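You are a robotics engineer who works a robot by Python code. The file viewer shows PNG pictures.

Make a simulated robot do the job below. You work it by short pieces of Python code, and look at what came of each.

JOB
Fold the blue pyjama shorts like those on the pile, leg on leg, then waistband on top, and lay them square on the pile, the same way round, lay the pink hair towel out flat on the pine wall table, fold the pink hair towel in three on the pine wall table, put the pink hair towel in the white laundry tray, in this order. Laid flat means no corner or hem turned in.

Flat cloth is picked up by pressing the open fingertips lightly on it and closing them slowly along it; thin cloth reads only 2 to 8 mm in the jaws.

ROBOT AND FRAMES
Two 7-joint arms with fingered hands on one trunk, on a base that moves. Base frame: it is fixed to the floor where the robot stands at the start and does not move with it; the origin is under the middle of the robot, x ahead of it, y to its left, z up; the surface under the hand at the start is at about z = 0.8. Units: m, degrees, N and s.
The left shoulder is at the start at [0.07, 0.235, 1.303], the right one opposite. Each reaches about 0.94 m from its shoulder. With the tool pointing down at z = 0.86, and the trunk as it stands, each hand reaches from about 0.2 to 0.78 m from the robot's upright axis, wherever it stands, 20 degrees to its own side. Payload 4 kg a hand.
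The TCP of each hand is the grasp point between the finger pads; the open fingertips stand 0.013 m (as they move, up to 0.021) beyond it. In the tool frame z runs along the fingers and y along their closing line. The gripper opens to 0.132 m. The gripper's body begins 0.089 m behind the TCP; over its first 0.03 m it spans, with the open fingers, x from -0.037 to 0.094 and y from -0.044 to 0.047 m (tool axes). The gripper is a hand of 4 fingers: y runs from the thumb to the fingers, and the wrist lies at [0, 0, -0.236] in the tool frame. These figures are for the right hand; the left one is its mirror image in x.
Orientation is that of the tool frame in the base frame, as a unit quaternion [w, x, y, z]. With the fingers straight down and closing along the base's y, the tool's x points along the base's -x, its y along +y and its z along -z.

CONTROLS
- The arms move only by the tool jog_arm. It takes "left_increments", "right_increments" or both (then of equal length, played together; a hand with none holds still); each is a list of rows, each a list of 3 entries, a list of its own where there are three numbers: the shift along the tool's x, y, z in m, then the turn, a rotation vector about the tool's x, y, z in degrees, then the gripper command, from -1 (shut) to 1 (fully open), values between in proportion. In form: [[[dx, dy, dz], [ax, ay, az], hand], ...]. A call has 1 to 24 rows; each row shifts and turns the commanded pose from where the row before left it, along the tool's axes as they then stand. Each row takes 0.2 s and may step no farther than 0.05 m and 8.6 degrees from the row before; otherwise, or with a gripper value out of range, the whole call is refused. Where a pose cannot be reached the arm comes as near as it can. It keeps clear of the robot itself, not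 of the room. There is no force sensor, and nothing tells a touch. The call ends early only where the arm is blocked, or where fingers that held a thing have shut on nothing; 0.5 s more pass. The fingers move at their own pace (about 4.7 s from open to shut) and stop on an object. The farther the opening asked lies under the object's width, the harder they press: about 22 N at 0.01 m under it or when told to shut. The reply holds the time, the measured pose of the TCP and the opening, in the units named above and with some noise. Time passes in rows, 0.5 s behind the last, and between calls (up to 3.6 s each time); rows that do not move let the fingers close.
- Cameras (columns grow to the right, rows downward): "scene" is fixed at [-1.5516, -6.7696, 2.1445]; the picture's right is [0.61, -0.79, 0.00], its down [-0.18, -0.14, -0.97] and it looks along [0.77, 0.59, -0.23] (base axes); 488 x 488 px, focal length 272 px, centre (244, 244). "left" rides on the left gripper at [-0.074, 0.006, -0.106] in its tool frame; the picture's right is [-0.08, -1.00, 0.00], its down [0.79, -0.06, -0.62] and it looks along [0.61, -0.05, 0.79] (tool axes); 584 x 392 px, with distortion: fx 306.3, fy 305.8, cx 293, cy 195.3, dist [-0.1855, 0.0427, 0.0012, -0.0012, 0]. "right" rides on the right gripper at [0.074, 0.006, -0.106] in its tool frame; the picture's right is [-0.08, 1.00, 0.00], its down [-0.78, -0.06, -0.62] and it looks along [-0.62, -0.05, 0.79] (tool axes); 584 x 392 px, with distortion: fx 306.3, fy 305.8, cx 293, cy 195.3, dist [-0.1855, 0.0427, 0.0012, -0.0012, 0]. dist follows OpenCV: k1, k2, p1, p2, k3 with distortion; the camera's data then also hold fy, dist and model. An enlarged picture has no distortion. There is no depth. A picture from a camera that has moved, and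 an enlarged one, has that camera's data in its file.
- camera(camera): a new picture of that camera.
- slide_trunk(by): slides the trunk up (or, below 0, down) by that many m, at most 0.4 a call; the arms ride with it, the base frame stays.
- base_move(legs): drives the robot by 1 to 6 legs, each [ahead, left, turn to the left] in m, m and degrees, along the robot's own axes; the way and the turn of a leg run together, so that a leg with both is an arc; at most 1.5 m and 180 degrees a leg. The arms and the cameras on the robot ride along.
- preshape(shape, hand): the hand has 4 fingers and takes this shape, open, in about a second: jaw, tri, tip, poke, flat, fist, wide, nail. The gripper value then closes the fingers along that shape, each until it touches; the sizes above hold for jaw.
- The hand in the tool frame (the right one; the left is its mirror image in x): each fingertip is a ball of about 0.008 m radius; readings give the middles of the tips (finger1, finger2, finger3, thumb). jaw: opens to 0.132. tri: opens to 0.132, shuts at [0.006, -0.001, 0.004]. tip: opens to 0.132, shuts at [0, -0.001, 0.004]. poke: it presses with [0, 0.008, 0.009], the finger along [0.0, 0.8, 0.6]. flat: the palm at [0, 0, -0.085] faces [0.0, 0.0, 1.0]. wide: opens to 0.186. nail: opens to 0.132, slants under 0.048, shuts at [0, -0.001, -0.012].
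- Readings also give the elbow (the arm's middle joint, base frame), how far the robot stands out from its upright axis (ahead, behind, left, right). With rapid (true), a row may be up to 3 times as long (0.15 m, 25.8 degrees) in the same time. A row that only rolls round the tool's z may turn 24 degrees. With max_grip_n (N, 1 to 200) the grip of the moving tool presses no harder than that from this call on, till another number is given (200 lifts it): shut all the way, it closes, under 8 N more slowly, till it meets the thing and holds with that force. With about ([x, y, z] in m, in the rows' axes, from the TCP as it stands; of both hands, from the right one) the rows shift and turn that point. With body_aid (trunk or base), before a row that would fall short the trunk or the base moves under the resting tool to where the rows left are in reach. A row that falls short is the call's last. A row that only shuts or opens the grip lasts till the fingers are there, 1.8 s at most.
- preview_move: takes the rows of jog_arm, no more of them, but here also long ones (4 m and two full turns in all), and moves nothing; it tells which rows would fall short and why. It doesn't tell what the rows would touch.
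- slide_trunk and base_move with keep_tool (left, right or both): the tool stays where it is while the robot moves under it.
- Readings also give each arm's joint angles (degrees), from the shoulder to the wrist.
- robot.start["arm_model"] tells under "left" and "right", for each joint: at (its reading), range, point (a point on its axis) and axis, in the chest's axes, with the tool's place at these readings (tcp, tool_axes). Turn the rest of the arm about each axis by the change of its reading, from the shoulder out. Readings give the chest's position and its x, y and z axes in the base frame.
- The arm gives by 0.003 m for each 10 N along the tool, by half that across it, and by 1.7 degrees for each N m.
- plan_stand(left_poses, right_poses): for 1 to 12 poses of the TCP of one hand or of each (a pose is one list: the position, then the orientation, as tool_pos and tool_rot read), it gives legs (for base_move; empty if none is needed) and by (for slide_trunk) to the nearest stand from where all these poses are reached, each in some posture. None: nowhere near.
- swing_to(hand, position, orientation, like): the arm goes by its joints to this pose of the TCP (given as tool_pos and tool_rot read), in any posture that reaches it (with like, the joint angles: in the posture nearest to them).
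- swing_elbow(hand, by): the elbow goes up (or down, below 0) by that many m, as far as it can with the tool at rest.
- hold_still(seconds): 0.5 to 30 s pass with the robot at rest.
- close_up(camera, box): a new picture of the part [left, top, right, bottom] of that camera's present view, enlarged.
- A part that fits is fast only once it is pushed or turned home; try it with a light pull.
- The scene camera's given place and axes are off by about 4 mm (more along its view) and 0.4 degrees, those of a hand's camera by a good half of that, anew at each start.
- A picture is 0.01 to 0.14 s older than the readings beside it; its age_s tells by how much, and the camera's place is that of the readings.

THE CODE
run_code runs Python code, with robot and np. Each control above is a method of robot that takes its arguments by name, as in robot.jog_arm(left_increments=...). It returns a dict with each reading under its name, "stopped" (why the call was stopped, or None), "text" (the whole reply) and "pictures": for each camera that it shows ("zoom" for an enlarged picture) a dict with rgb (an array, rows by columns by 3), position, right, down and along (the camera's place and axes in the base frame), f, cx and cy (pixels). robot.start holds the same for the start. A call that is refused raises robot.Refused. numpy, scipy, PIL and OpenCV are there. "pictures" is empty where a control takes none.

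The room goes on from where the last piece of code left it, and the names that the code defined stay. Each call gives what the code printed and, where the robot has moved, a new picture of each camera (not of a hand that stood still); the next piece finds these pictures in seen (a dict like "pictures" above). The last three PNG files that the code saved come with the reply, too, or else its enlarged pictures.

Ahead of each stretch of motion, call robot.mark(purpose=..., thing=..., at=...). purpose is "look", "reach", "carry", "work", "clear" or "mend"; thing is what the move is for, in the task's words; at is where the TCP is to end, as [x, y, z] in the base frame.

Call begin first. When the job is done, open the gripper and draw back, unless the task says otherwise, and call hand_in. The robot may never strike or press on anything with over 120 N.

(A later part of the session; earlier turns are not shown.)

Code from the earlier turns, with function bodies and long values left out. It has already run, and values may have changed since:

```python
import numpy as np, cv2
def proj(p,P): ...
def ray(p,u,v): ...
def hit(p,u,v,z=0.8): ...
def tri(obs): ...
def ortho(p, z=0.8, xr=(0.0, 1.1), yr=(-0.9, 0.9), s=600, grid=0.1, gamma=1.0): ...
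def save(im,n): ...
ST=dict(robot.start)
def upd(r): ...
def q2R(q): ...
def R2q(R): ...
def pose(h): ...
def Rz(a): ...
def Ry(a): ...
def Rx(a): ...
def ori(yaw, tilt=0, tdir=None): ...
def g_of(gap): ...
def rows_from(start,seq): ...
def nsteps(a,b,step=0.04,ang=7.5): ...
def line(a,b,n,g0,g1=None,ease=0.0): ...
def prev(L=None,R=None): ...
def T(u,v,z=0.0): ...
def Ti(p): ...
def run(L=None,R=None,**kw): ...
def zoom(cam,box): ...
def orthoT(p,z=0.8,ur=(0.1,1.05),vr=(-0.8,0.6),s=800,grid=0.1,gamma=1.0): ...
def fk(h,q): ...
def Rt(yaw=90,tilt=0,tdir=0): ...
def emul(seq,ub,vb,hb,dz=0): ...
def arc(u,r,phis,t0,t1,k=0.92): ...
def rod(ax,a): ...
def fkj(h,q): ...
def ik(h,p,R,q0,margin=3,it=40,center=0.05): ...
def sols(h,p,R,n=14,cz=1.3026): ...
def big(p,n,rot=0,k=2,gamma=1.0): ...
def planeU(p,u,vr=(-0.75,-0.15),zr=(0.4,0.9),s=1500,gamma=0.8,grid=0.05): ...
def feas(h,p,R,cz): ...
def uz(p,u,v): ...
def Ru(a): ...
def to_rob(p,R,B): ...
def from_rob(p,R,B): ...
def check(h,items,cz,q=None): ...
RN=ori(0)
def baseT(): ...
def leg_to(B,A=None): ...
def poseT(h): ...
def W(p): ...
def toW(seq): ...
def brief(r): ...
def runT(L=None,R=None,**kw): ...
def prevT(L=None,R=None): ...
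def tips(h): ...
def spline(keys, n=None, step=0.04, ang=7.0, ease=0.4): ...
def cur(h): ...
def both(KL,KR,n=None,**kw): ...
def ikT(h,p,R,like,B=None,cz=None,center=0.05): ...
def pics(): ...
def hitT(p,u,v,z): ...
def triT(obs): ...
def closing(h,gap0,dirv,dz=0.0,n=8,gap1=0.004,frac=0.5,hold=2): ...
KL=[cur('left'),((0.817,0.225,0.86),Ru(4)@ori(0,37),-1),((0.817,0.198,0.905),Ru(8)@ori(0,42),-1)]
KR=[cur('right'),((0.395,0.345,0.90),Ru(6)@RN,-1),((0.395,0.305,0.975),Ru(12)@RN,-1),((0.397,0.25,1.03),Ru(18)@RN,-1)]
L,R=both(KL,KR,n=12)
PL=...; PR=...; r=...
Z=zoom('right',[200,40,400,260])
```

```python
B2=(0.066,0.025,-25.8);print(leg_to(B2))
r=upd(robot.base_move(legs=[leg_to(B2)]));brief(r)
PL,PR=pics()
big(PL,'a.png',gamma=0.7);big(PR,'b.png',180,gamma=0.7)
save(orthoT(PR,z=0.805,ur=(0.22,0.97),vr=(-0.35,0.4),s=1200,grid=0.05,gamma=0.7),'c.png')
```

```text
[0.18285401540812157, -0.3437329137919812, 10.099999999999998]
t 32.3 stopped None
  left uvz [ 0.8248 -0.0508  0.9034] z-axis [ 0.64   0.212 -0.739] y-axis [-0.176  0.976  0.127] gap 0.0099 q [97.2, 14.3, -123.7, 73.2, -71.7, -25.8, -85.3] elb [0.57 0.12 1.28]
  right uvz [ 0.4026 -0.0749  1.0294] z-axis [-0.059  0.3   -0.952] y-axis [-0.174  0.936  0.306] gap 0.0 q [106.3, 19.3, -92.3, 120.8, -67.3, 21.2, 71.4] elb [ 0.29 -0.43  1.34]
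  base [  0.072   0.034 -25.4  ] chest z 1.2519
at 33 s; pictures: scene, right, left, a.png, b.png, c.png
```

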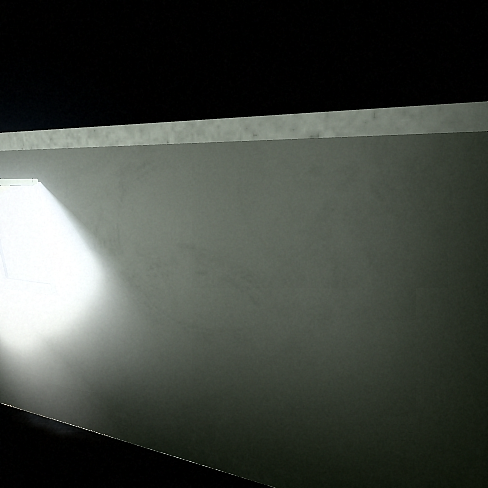

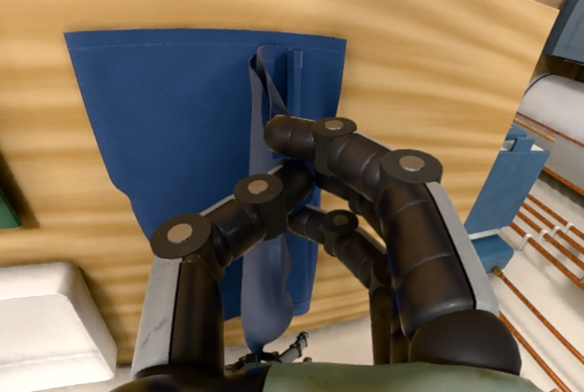

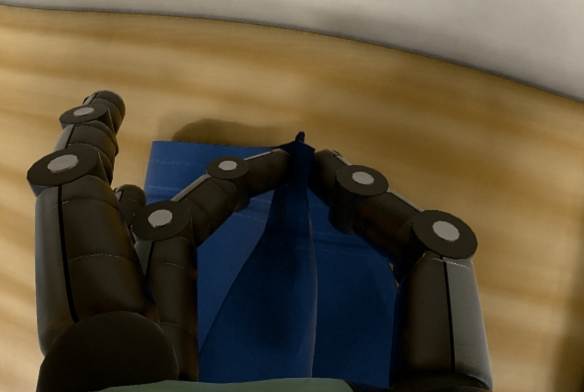

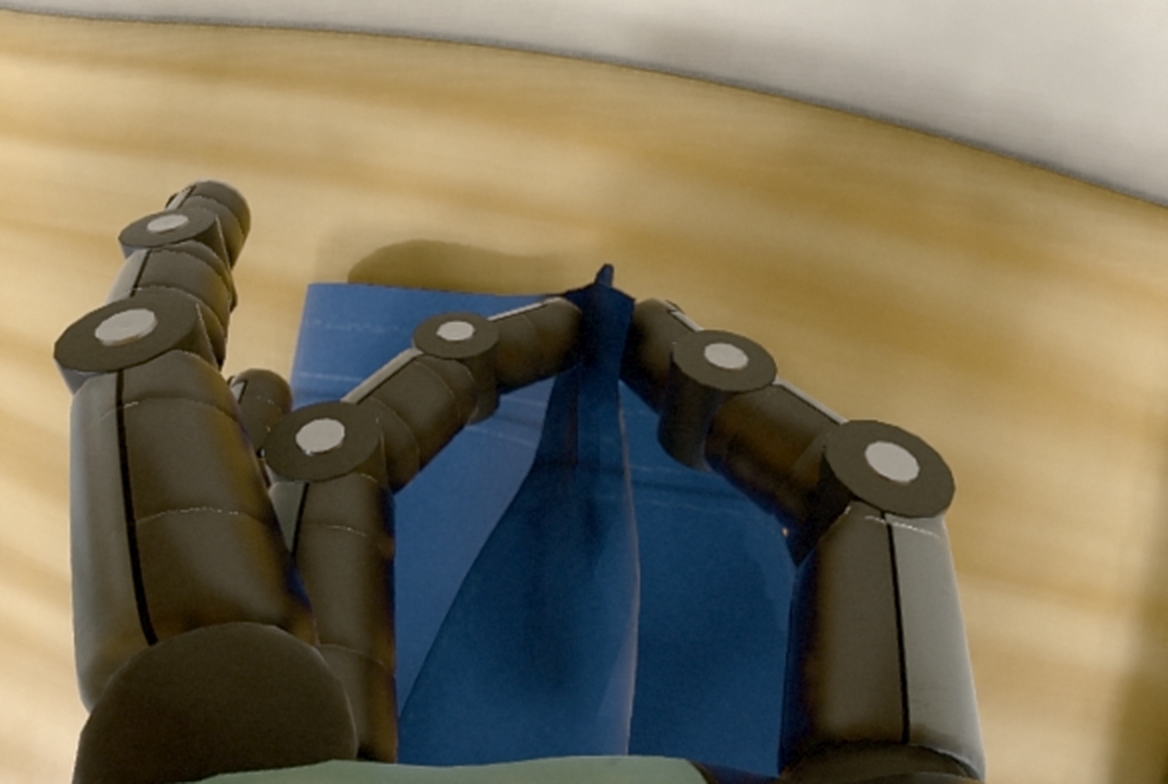

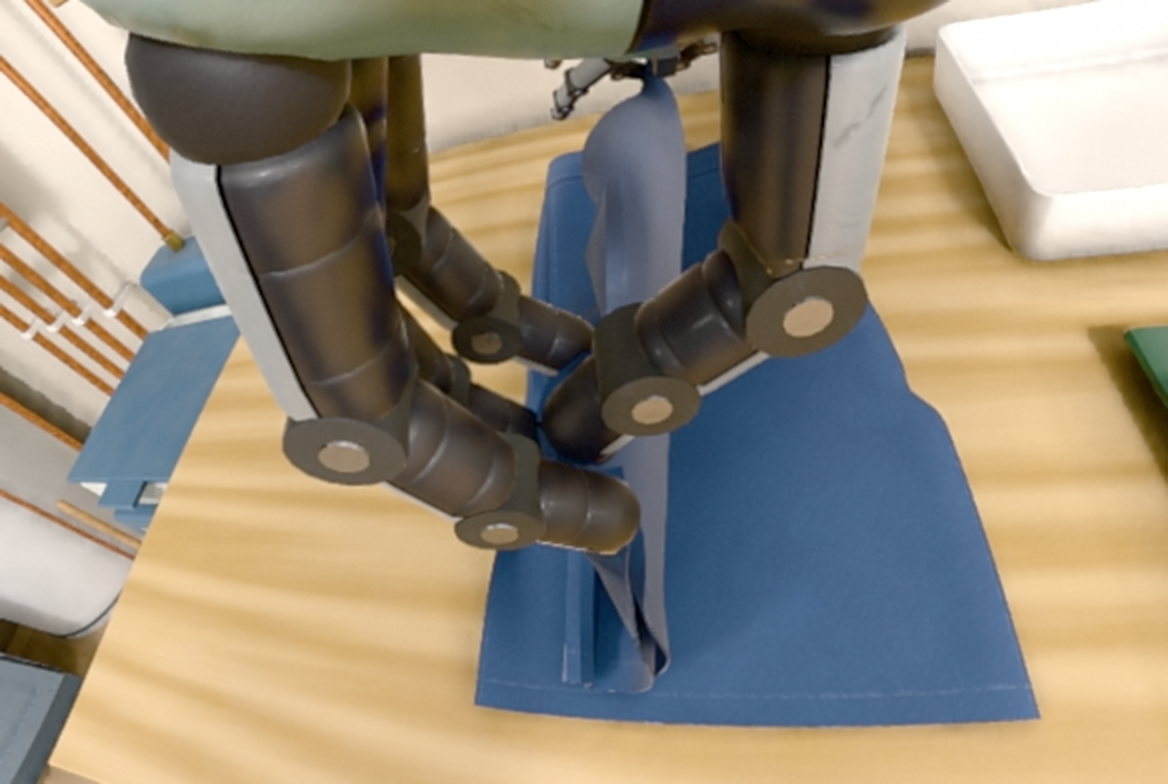

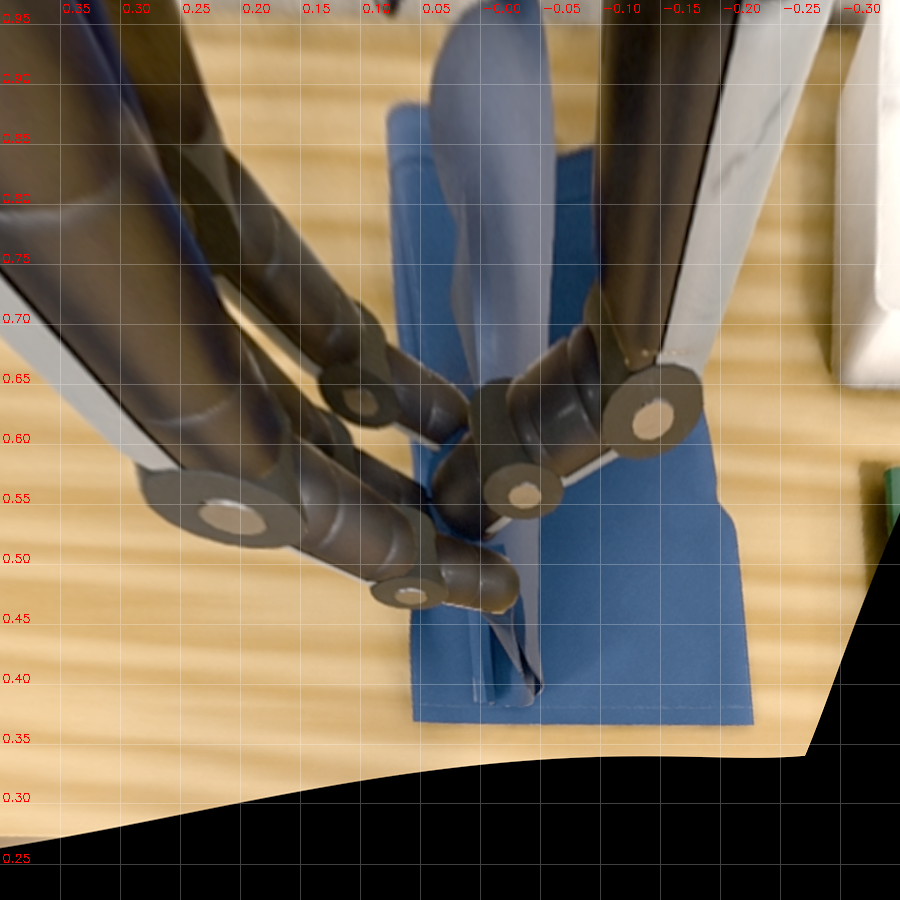

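```python
Z=zoom('right',[220,20,370,130]);big(Z,'a.png',180,gamma=0.7)
Z2_=zoom('right',[190,230,370,380]);big(Z2_,'b.png',180,gamma=0.7)
save(orthoT(PL,z=0.812,ur=(0.6,0.97),vr=(-0.25,0.2),s=2000,grid=0.05,gamma=0.5),'c.png')
```

```text
at 33 s; pictures: a.png, b.png, c.png
```

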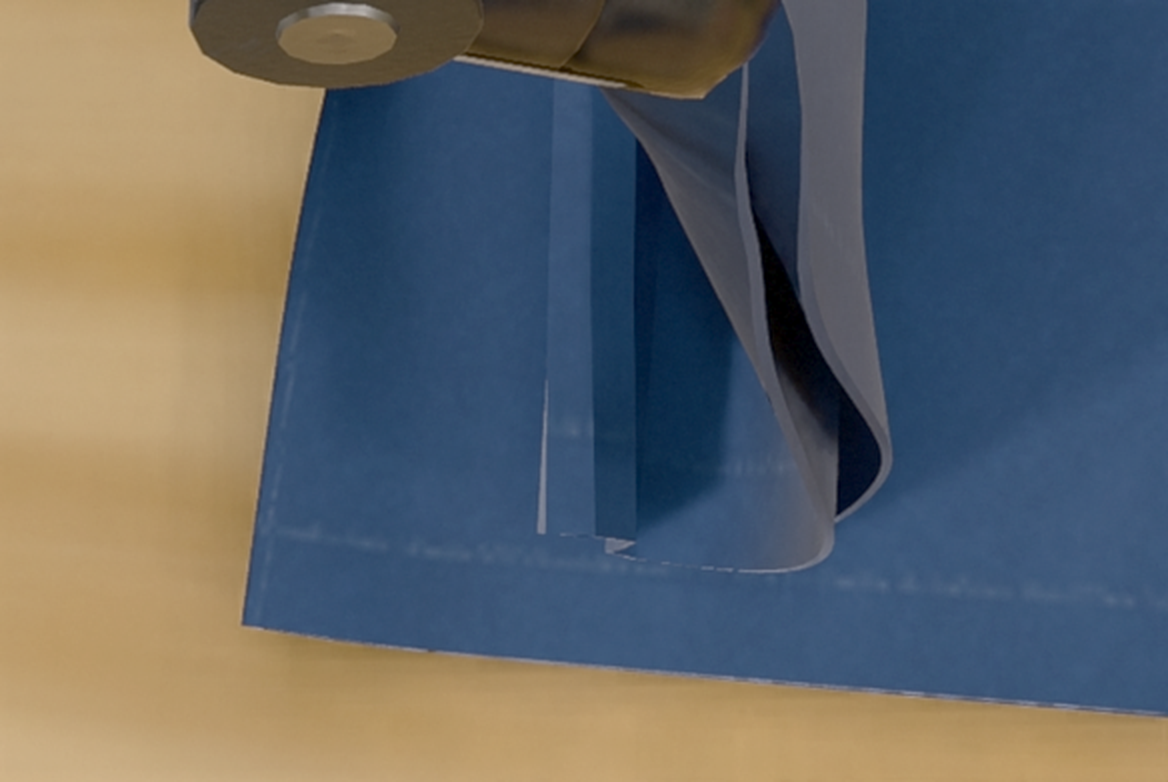

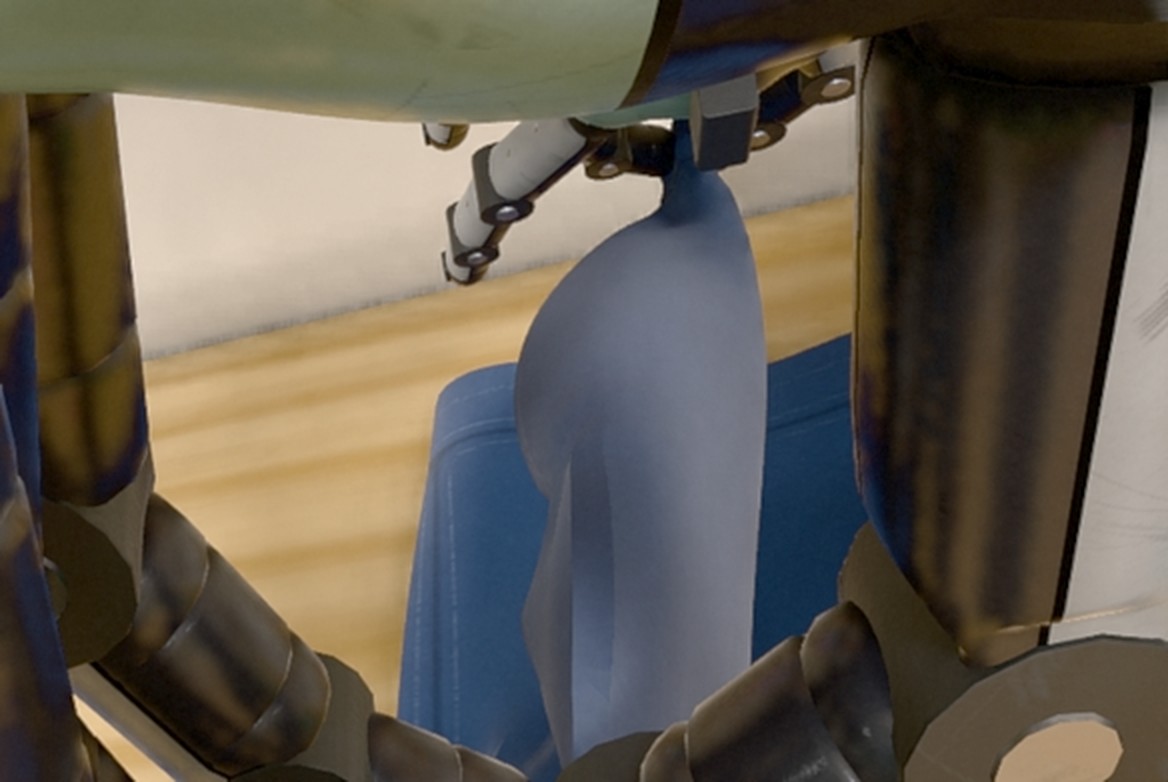

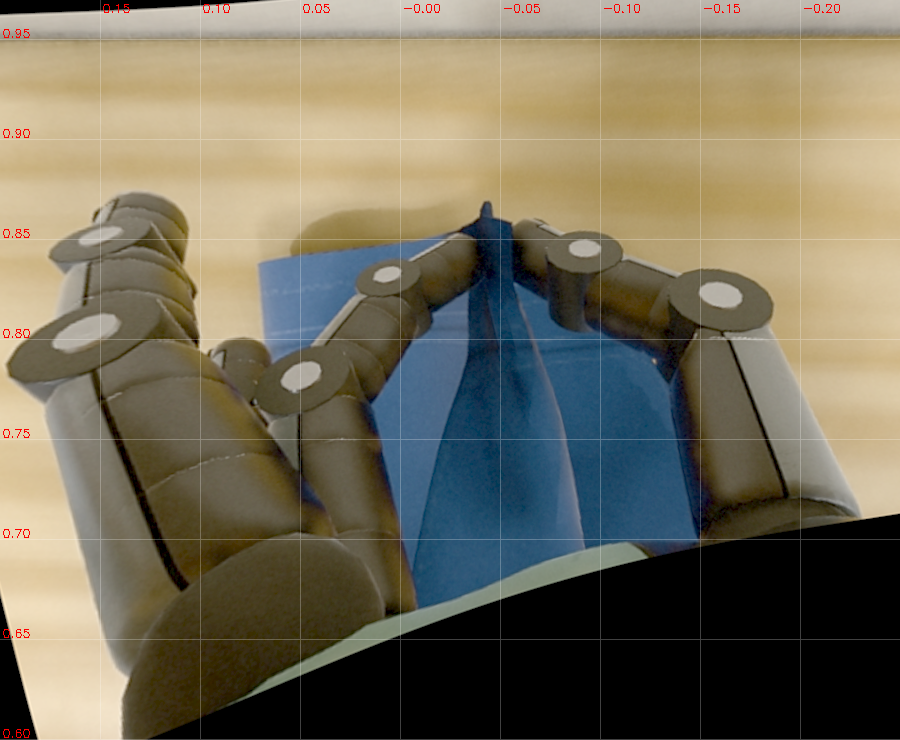

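```python
robot.mark(purpose='mend',thing='blue pyjama shorts: bring the upper leg over the lower one',at=W((0.412,0.04,1.08)))
KL=[cur('left'),((0.815,-0.015,0.915),Ru(14)@ori(4,42),-1)]
KR=[cur('right'),((0.41,-0.03,1.075),Ru(24)@ori(6),-1),((0.412,0.04,1.083),Ru(30)@RN,-1)]
L,R=both(KL,KR,n=8)
r=prevT(L,R)
if 'every row' in r['text']:
    r=runT(L,R)
    PL,PR=pics()
    big(PR,'b.png',180,gamma=0.7)
    save(orthoT(PR,z=0.808,ur=(0.22,0.97),vr=(-0.35,0.4),s=1200,grid=0.05,gamma=0.7),'c.png')
```

```text
every row is in reach
left fingertips at the last pose, as now bent (base frame): [[0.747, 0.364, 0.946], [0.76, 0.299, 0.915], [0.713, 0.356, 0.916], [0.768, 0.281, 0.911]]
right fingertips at the last pose, as now bent (base frame): [[0.347, 0.178, 1.081], [0.362, 0.204, 1.084], [0.388, 0.199, 1.081], [0.368, 0.188, 1.08]]
t 34.8 stopped None
  left uvz [ 0.8148 -0.0163  0.9144] z-axis [ 0.665  0.225 -0.712] y-axis [-0.069  0.968  0.242] gap 0.0099 q [100.5, 18.5, -126.4, 82.8, -73.4, -28.6, -88.9] elb [0.57 0.15 1.29]
  right uvz [0.4117 0.0391 1.0826] z-axis [-0.004  0.502 -0.865] y-axis [0.002 0.865 0.502] gap 0.0 q [103.4, 11.5, -83.5, 118.3, -60.3, 17.8, 91.3] elb [ 0.32 -0.39  1.34]
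  base [  0.072   0.034 -25.4  ] chest z 1.2517
at 35 s; pictures: scene, right, left, b.png, c.png
```

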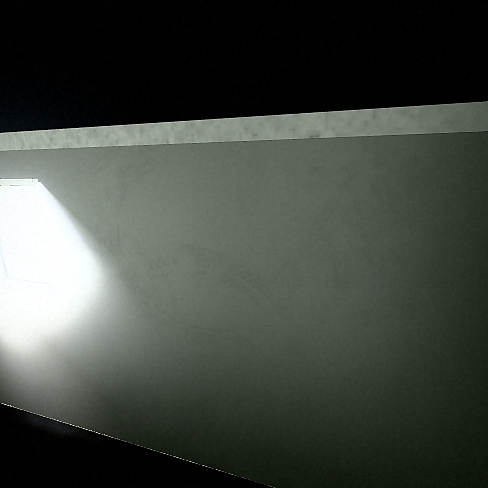

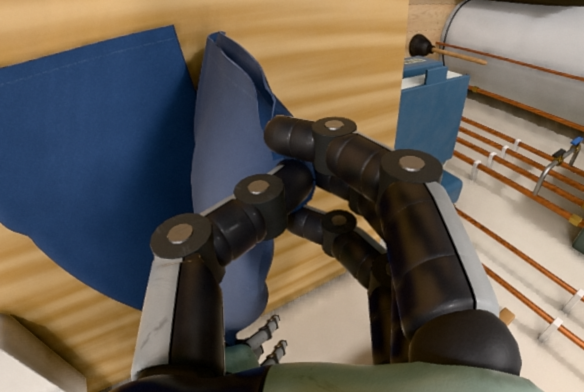

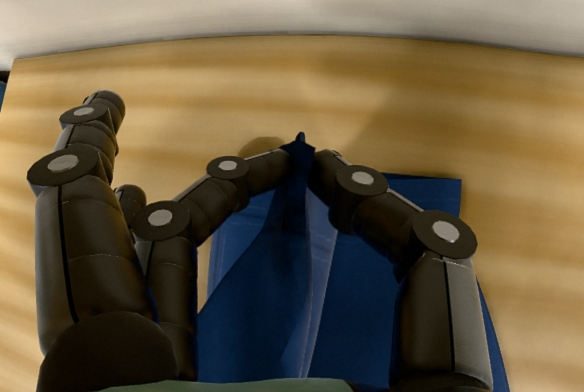

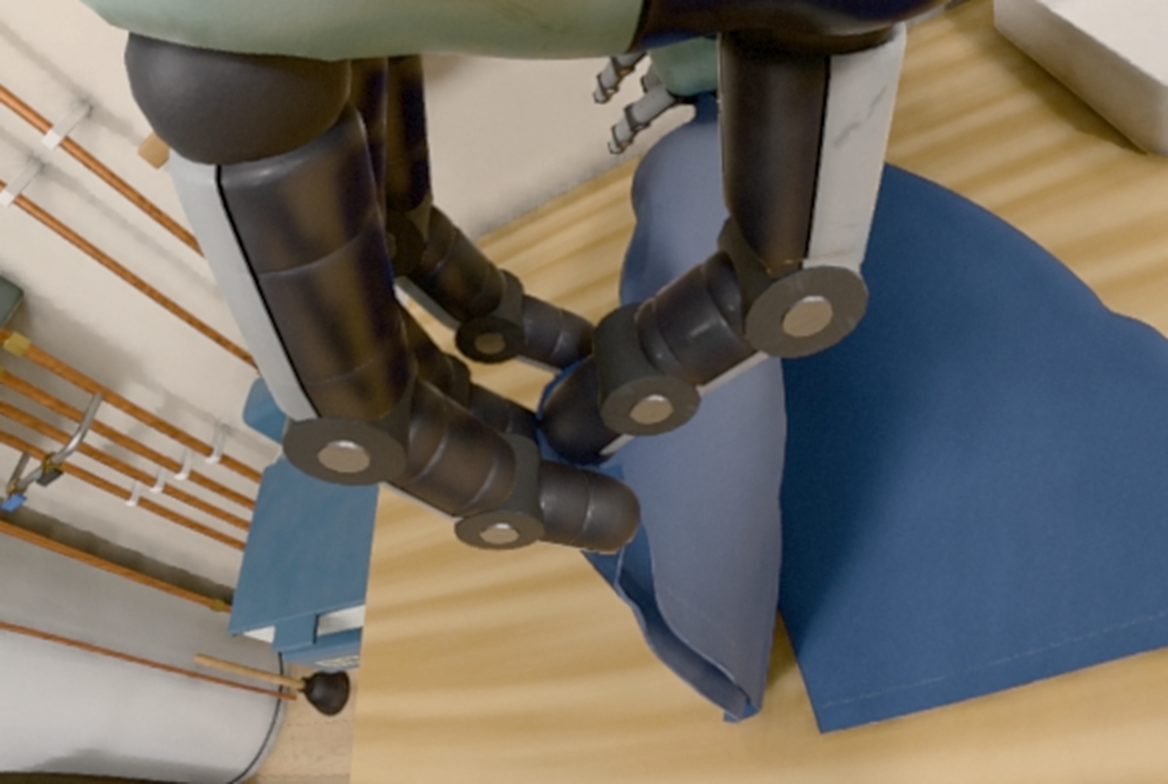

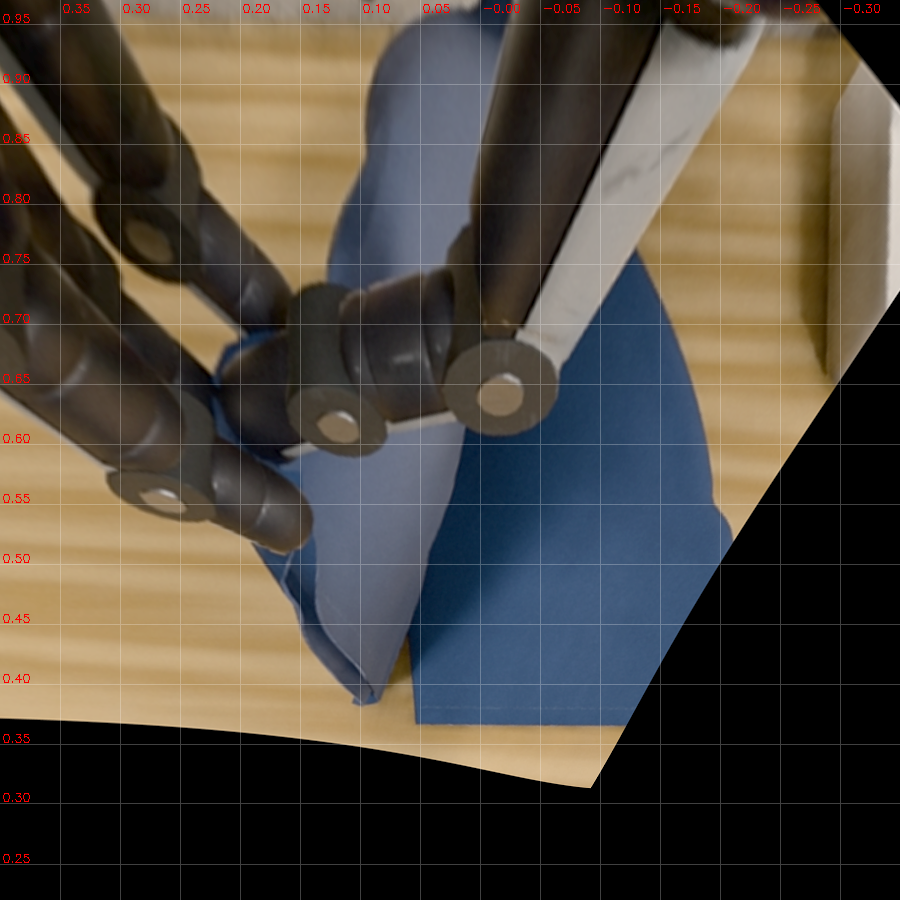

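```python
print('lower waist corner',hitT(PL,461,179,0.815),hitT(PL,461,215,0.81),'fold',hitT(PL,211,260,0.82))
robot.mark(purpose='work',thing='blue pyjama shorts: fold leg on leg',at=W((0.40,-0.195,0.845)))
KL=[cur('left'),((0.818,-0.05,0.895),Ru(20)@ori(3,41),-1)]
KR=[cur('right'),((0.402,0.0,1.055),Ru(33)@RN,-1),((0.395,-0.06,1.0),Ru(36)@RN,-1)]
L,R=both(KL,KR,n=9)
r=prevT(L,R)
if 'every row' in r['text']:
    r=runT(L,R)
    PL,PR=pics()
    big(PR,'b.png',180,gamma=0.7)
    save(orthoT(PR,z=0.81,ur=(0.22,0.97),vr=(-0.35,0.4),s=1200,grid=0.05,gamma=0.7),'c.png')
```

```text
lower waist corner [ 0.8396 -0.1192  0.815 ] [ 0.814  -0.1229  0.81  ] fold [0.7563 0.0593 0.82  ]
every row is in reach
left fingertips at the last pose, as now bent (base frame): [[0.766, 0.331, 0.934], [0.776, 0.269, 0.896], [0.73, 0.326, 0.906], [0.783, 0.251, 0.89]]
right fingertips at the last pose, as now bent (base frame): [[0.369, 0.081, 0.998], [0.384, 0.105, 1.003], [0.411, 0.101, 0.999], [0.39, 0.09, 0.998]]
t 38.6 stopped None
  left uvz [ 0.8183 -0.05    0.8956] z-axis [ 0.657  0.29  -0.696] y-axis [-0.053  0.939  0.341] gap 0.0099 q [96.1, 9.1, -127.2, 69.8, -75.1, -25.0, -94.0] elb [0.56 0.09 1.27]
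  right uvz [ 0.396  -0.0604  1.0006] z-axis [ 0.003  0.583 -0.813] y-axis [-0.001  0.813  0.583] gap 0.0 q [92.6, 31.9, -91.2, 126.3, -54.9, 13.3, 73.5] elb [ 0.24 -0.49  1.26]
  base [  0.072   0.034 -25.4  ] chest z 1.2509
at 39 s; pictures: scene, right, left, b.png, c.png
```

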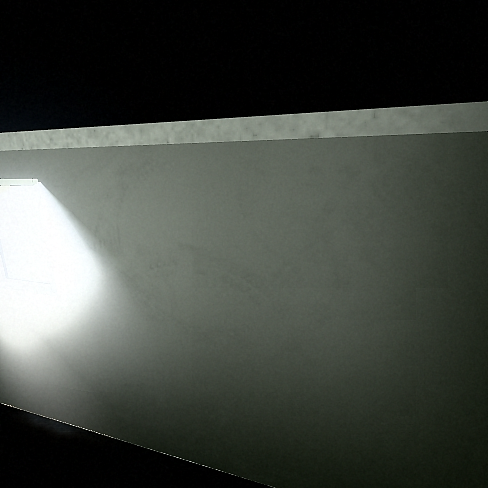

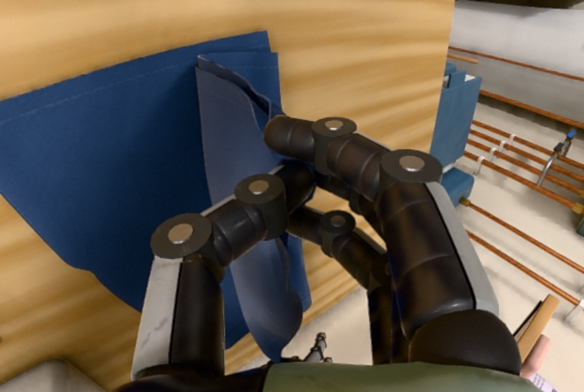

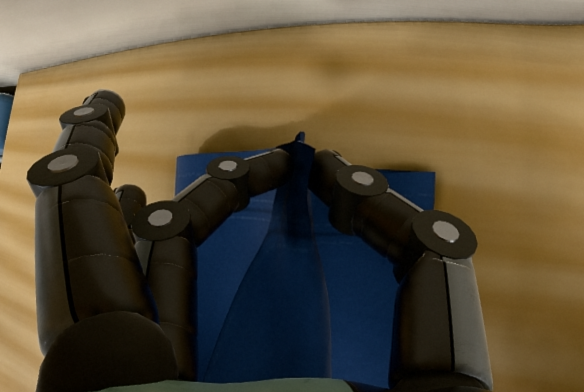

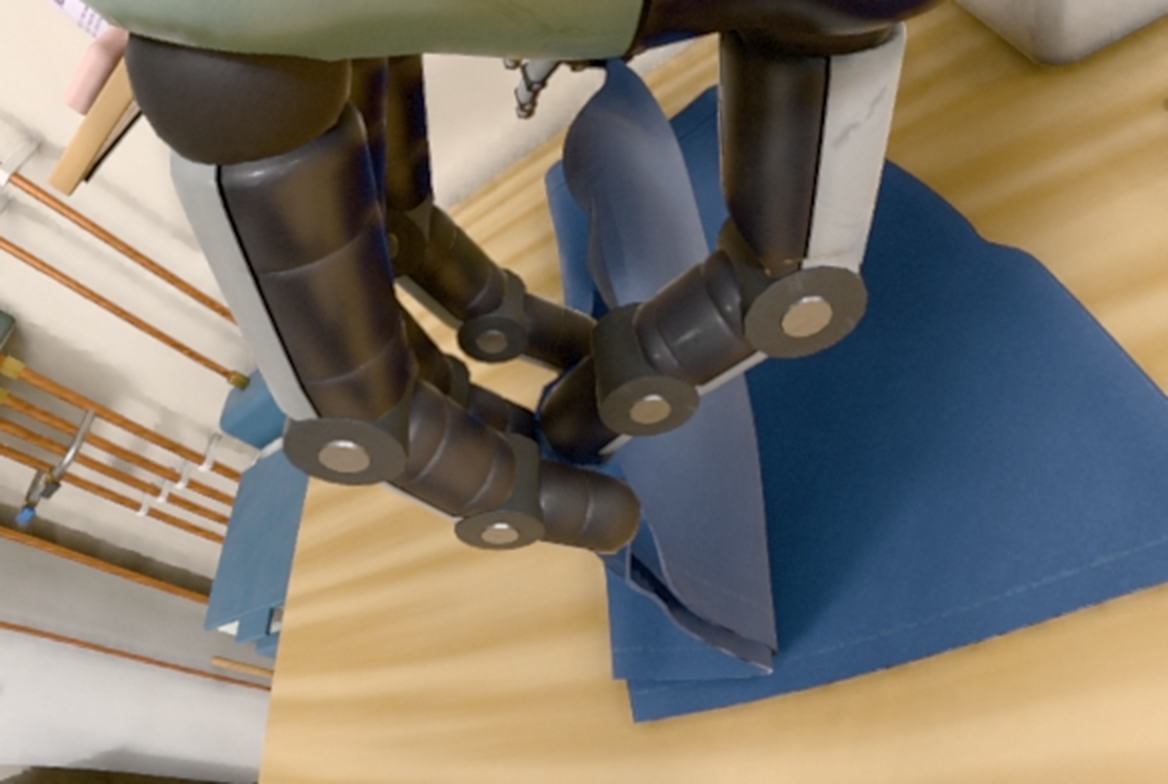

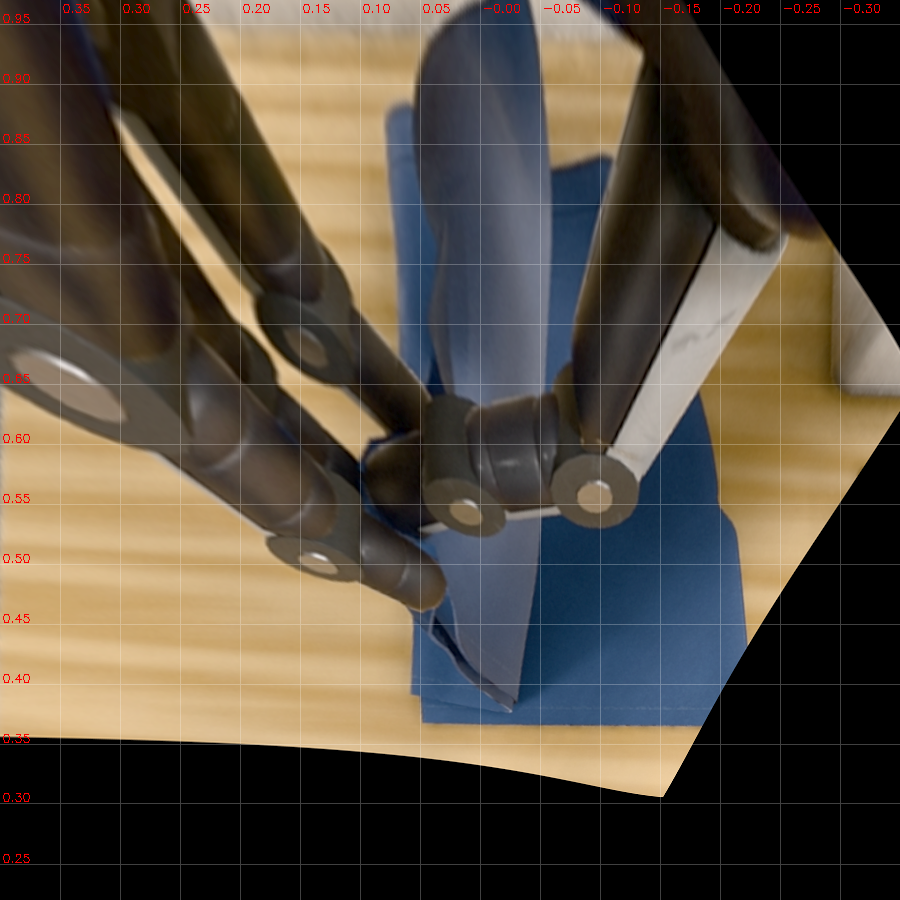

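```python
KL=[cur('left'),((0.818,-0.078,0.868),Ru(26)@ori(1,39),-1),((0.818,-0.095,0.838),Ru(30)@ori(0,38),-1)]
KR=[cur('right'),((0.393,-0.14,0.92),Ru(42)@RN,-1),((0.393,-0.20,0.846),Ru(45)@RN,-1)]
L,R=both(KL,KR,n=10)
r=prevT(L,R)
if 'every row' in r['text']:
    r=runT(L,R)
    PL,PR=pics()
    big(PL,'a.png',gamma=0.6);big(PR,'b.png',180,gamma=0.7)
    save(orthoT(PR,z=0.81,ur=(0.22,0.97),vr=(-0.35,0.4),s=1200,grid=0.05,gamma=0.7),'c.png')
```

```text
every row is in reach
left fingertips at the last pose, as now bent (base frame): [[0.79, 0.284, 0.887], [0.793, 0.227, 0.84], [0.751, 0.283, 0.863], [0.799, 0.21, 0.83]]
right fingertips at the last pose, as now bent (base frame): [[0.419, -0.049, 0.842], [0.434, -0.025, 0.85], [0.46, -0.03, 0.843], [0.439, -0.038, 0.843]]
t 41.9 stopped None
  left uvz [ 0.8185 -0.0953  0.8377] z-axis [ 0.617  0.392 -0.682] y-axis [0.001 0.866 0.499] gap 0.0097 q [81.5, -8.3, -128.3, 33.0, -74.8, -20.0, -114.9] elb [0.5  0.01 1.18]
  right uvz [ 0.3924 -0.2001  0.8453] z-axis [ 0.001  0.708 -0.707] y-axis [0.002 0.707 0.708] gap 0.0 q [76.5, 48.7, -103.7, 107.6, -45.6, 22.8, 33.4] elb [ 0.15 -0.53  1.19]
  base [  0.072   0.034 -25.4  ] chest z 1.2518
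at 42 s; pictures: scene, right, left, a.png, b.png, c.png
```

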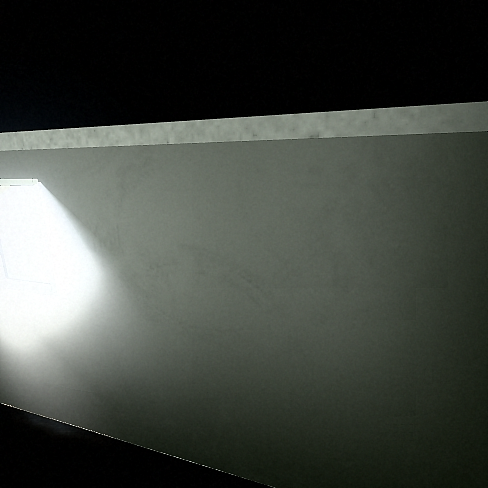

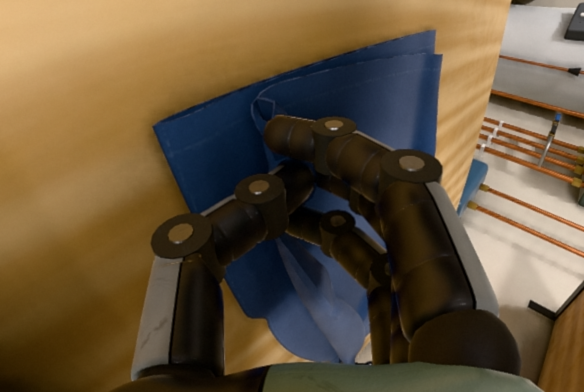

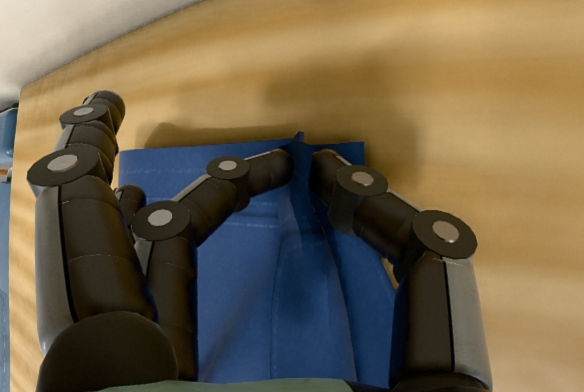

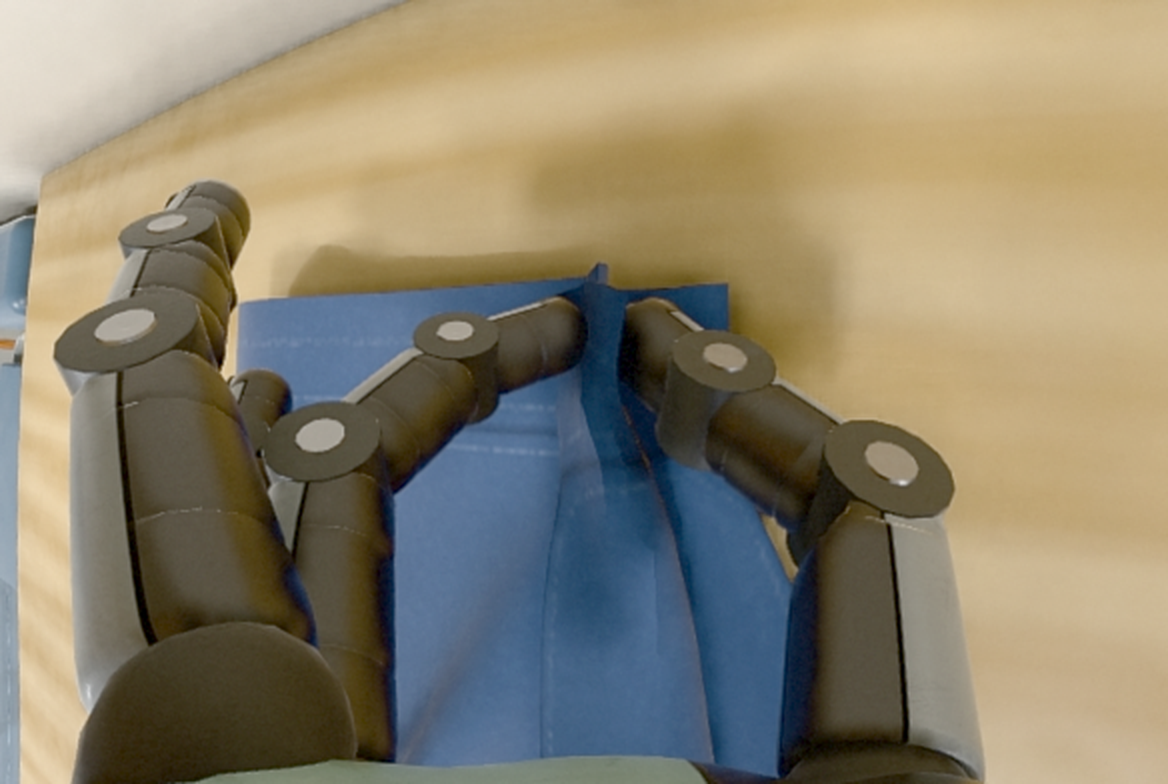

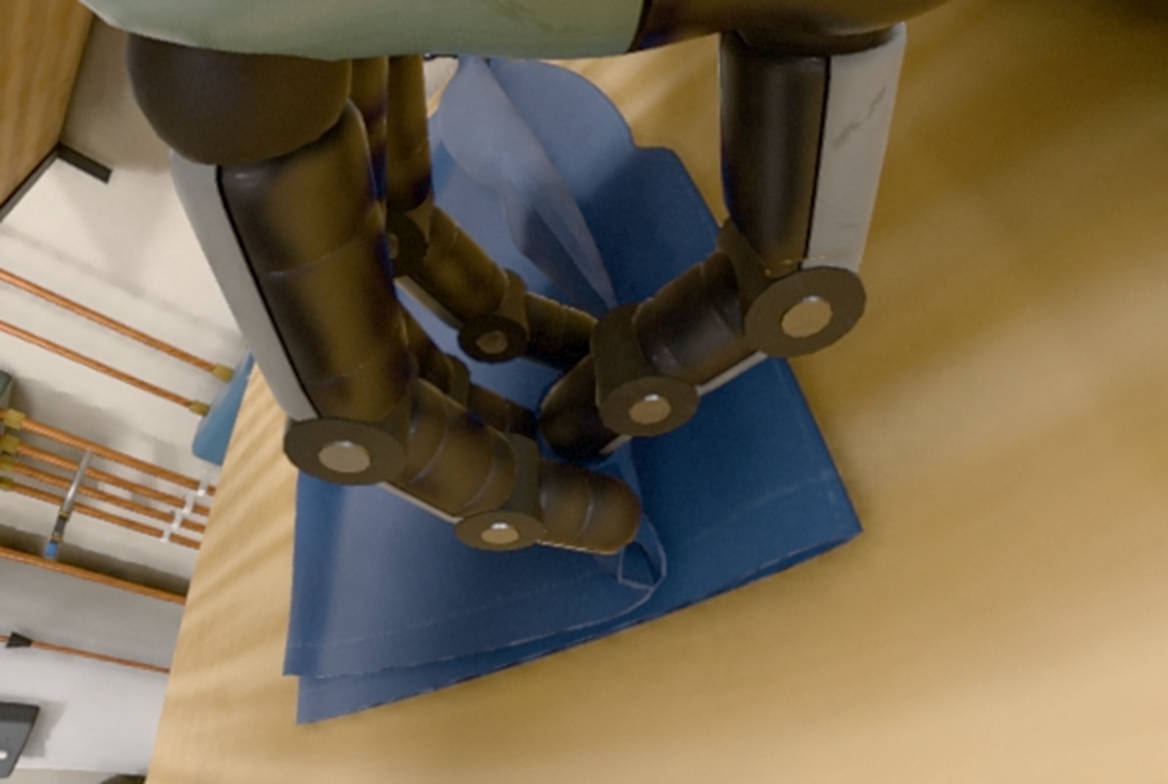

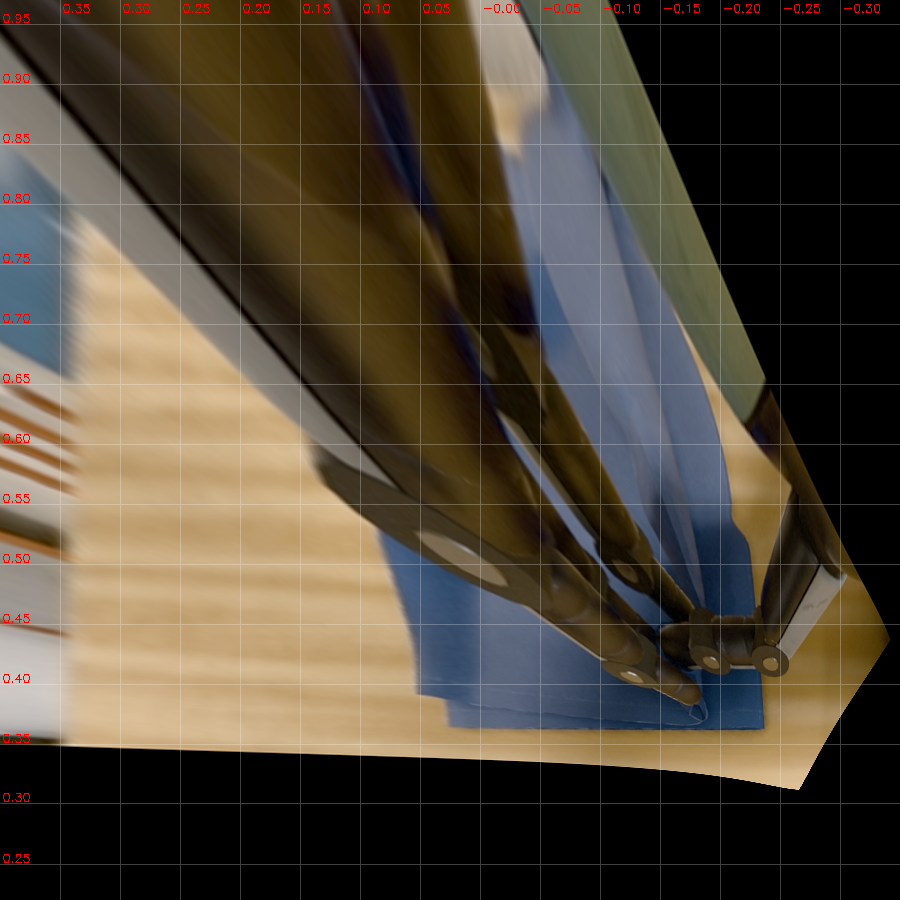

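```python
def opening(h,gap1,n,shift=(0,0,0),gap0=0.006):
    p,R=poseT(h)
    return [(p+np.asarray(shift,float)*i/n,R,g_of(gap0+(gap1-gap0)*i/n)) for i in range(1,n+1)]
robot.mark(purpose='clear',thing='blue pyjama shorts',at=W((0.60,-0.03,1.07)))
L0=opening('left',0.04,6,(0,-0.004,0.008),0.012);R0_=opening('right',0.04,6,(0,-0.004,0.01),0.008)
KL=[L0[-1],((0.78,-0.11,0.89),Ru(20)@ori(0,40),g_of(0.06)),((0.67,-0.07,0.97),Ru(8)@ori(0,40),g_of(0.085)),((0.60,-0.04,1.07),ori(0,38),g_of(0.1))]
KR=[R0_[-1],((0.395,-0.235,0.90),Ru(35)@RN,g_of(0.06)),((0.43,-0.24,0.97),Ru(5)@RN,g_of(0.09))]
L,R=both(KL,KR,n=13)
L=L0+L;R=R0_+R
r=prevT(L,R)
if 'every row' in r['text']:
    r=runT(L,R)
    PL,PR=pics()
    big(PL,'a.png',gamma=0.7);big(PR,'b.png',180,gamma=0.7)
    save(orthoT(PL,z=0.812,ur=(0.3,0.92),vr=(-0.35,0.2),s=1500,grid=0.05,gamma=0.7),'c.png')
```

```text
every row is in reach
left fingertips at the last pose, as now bent (base frame): [[0.56, 0.267, 1.081], [0.569, 0.195, 1.068], [0.526, 0.253, 1.054], [0.576, 0.176, 1.068]]
right fingertips at the last pose, as now bent (base frame): [[0.468, -0.073, 0.969], [0.483, -0.048, 0.965], [0.51, -0.054, 0.968], [0.489, -0.063, 0.968]]
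t 46.9 stopped None
  left uvz [ 0.5984 -0.0401  1.0704] z-axis [ 0.618  0.002 -0.786] y-axis [0.002 1.    0.004] gap 0.0996 q [138.2, 14.5, -125.6, 131.9, -71.8, -5.5, -47.4] elb [0.48 0.17 1.5 ]
  right uvz [ 0.4298 -0.2393  0.9693] z-axis [ 0.001  0.091 -0.996] y-axis [-0.003  0.996  0.091] gap 0.0882 q [108.1, 30.1, -106.3, 117.3, -71.9, 12.8, 61.7] elb [ 0.24 -0.47  1.34]
  base [  0.072   0.034 -25.4  ] chest z 1.2514
at 47 s; pictures: scene, right, left, a.png, b.png, c.png
```

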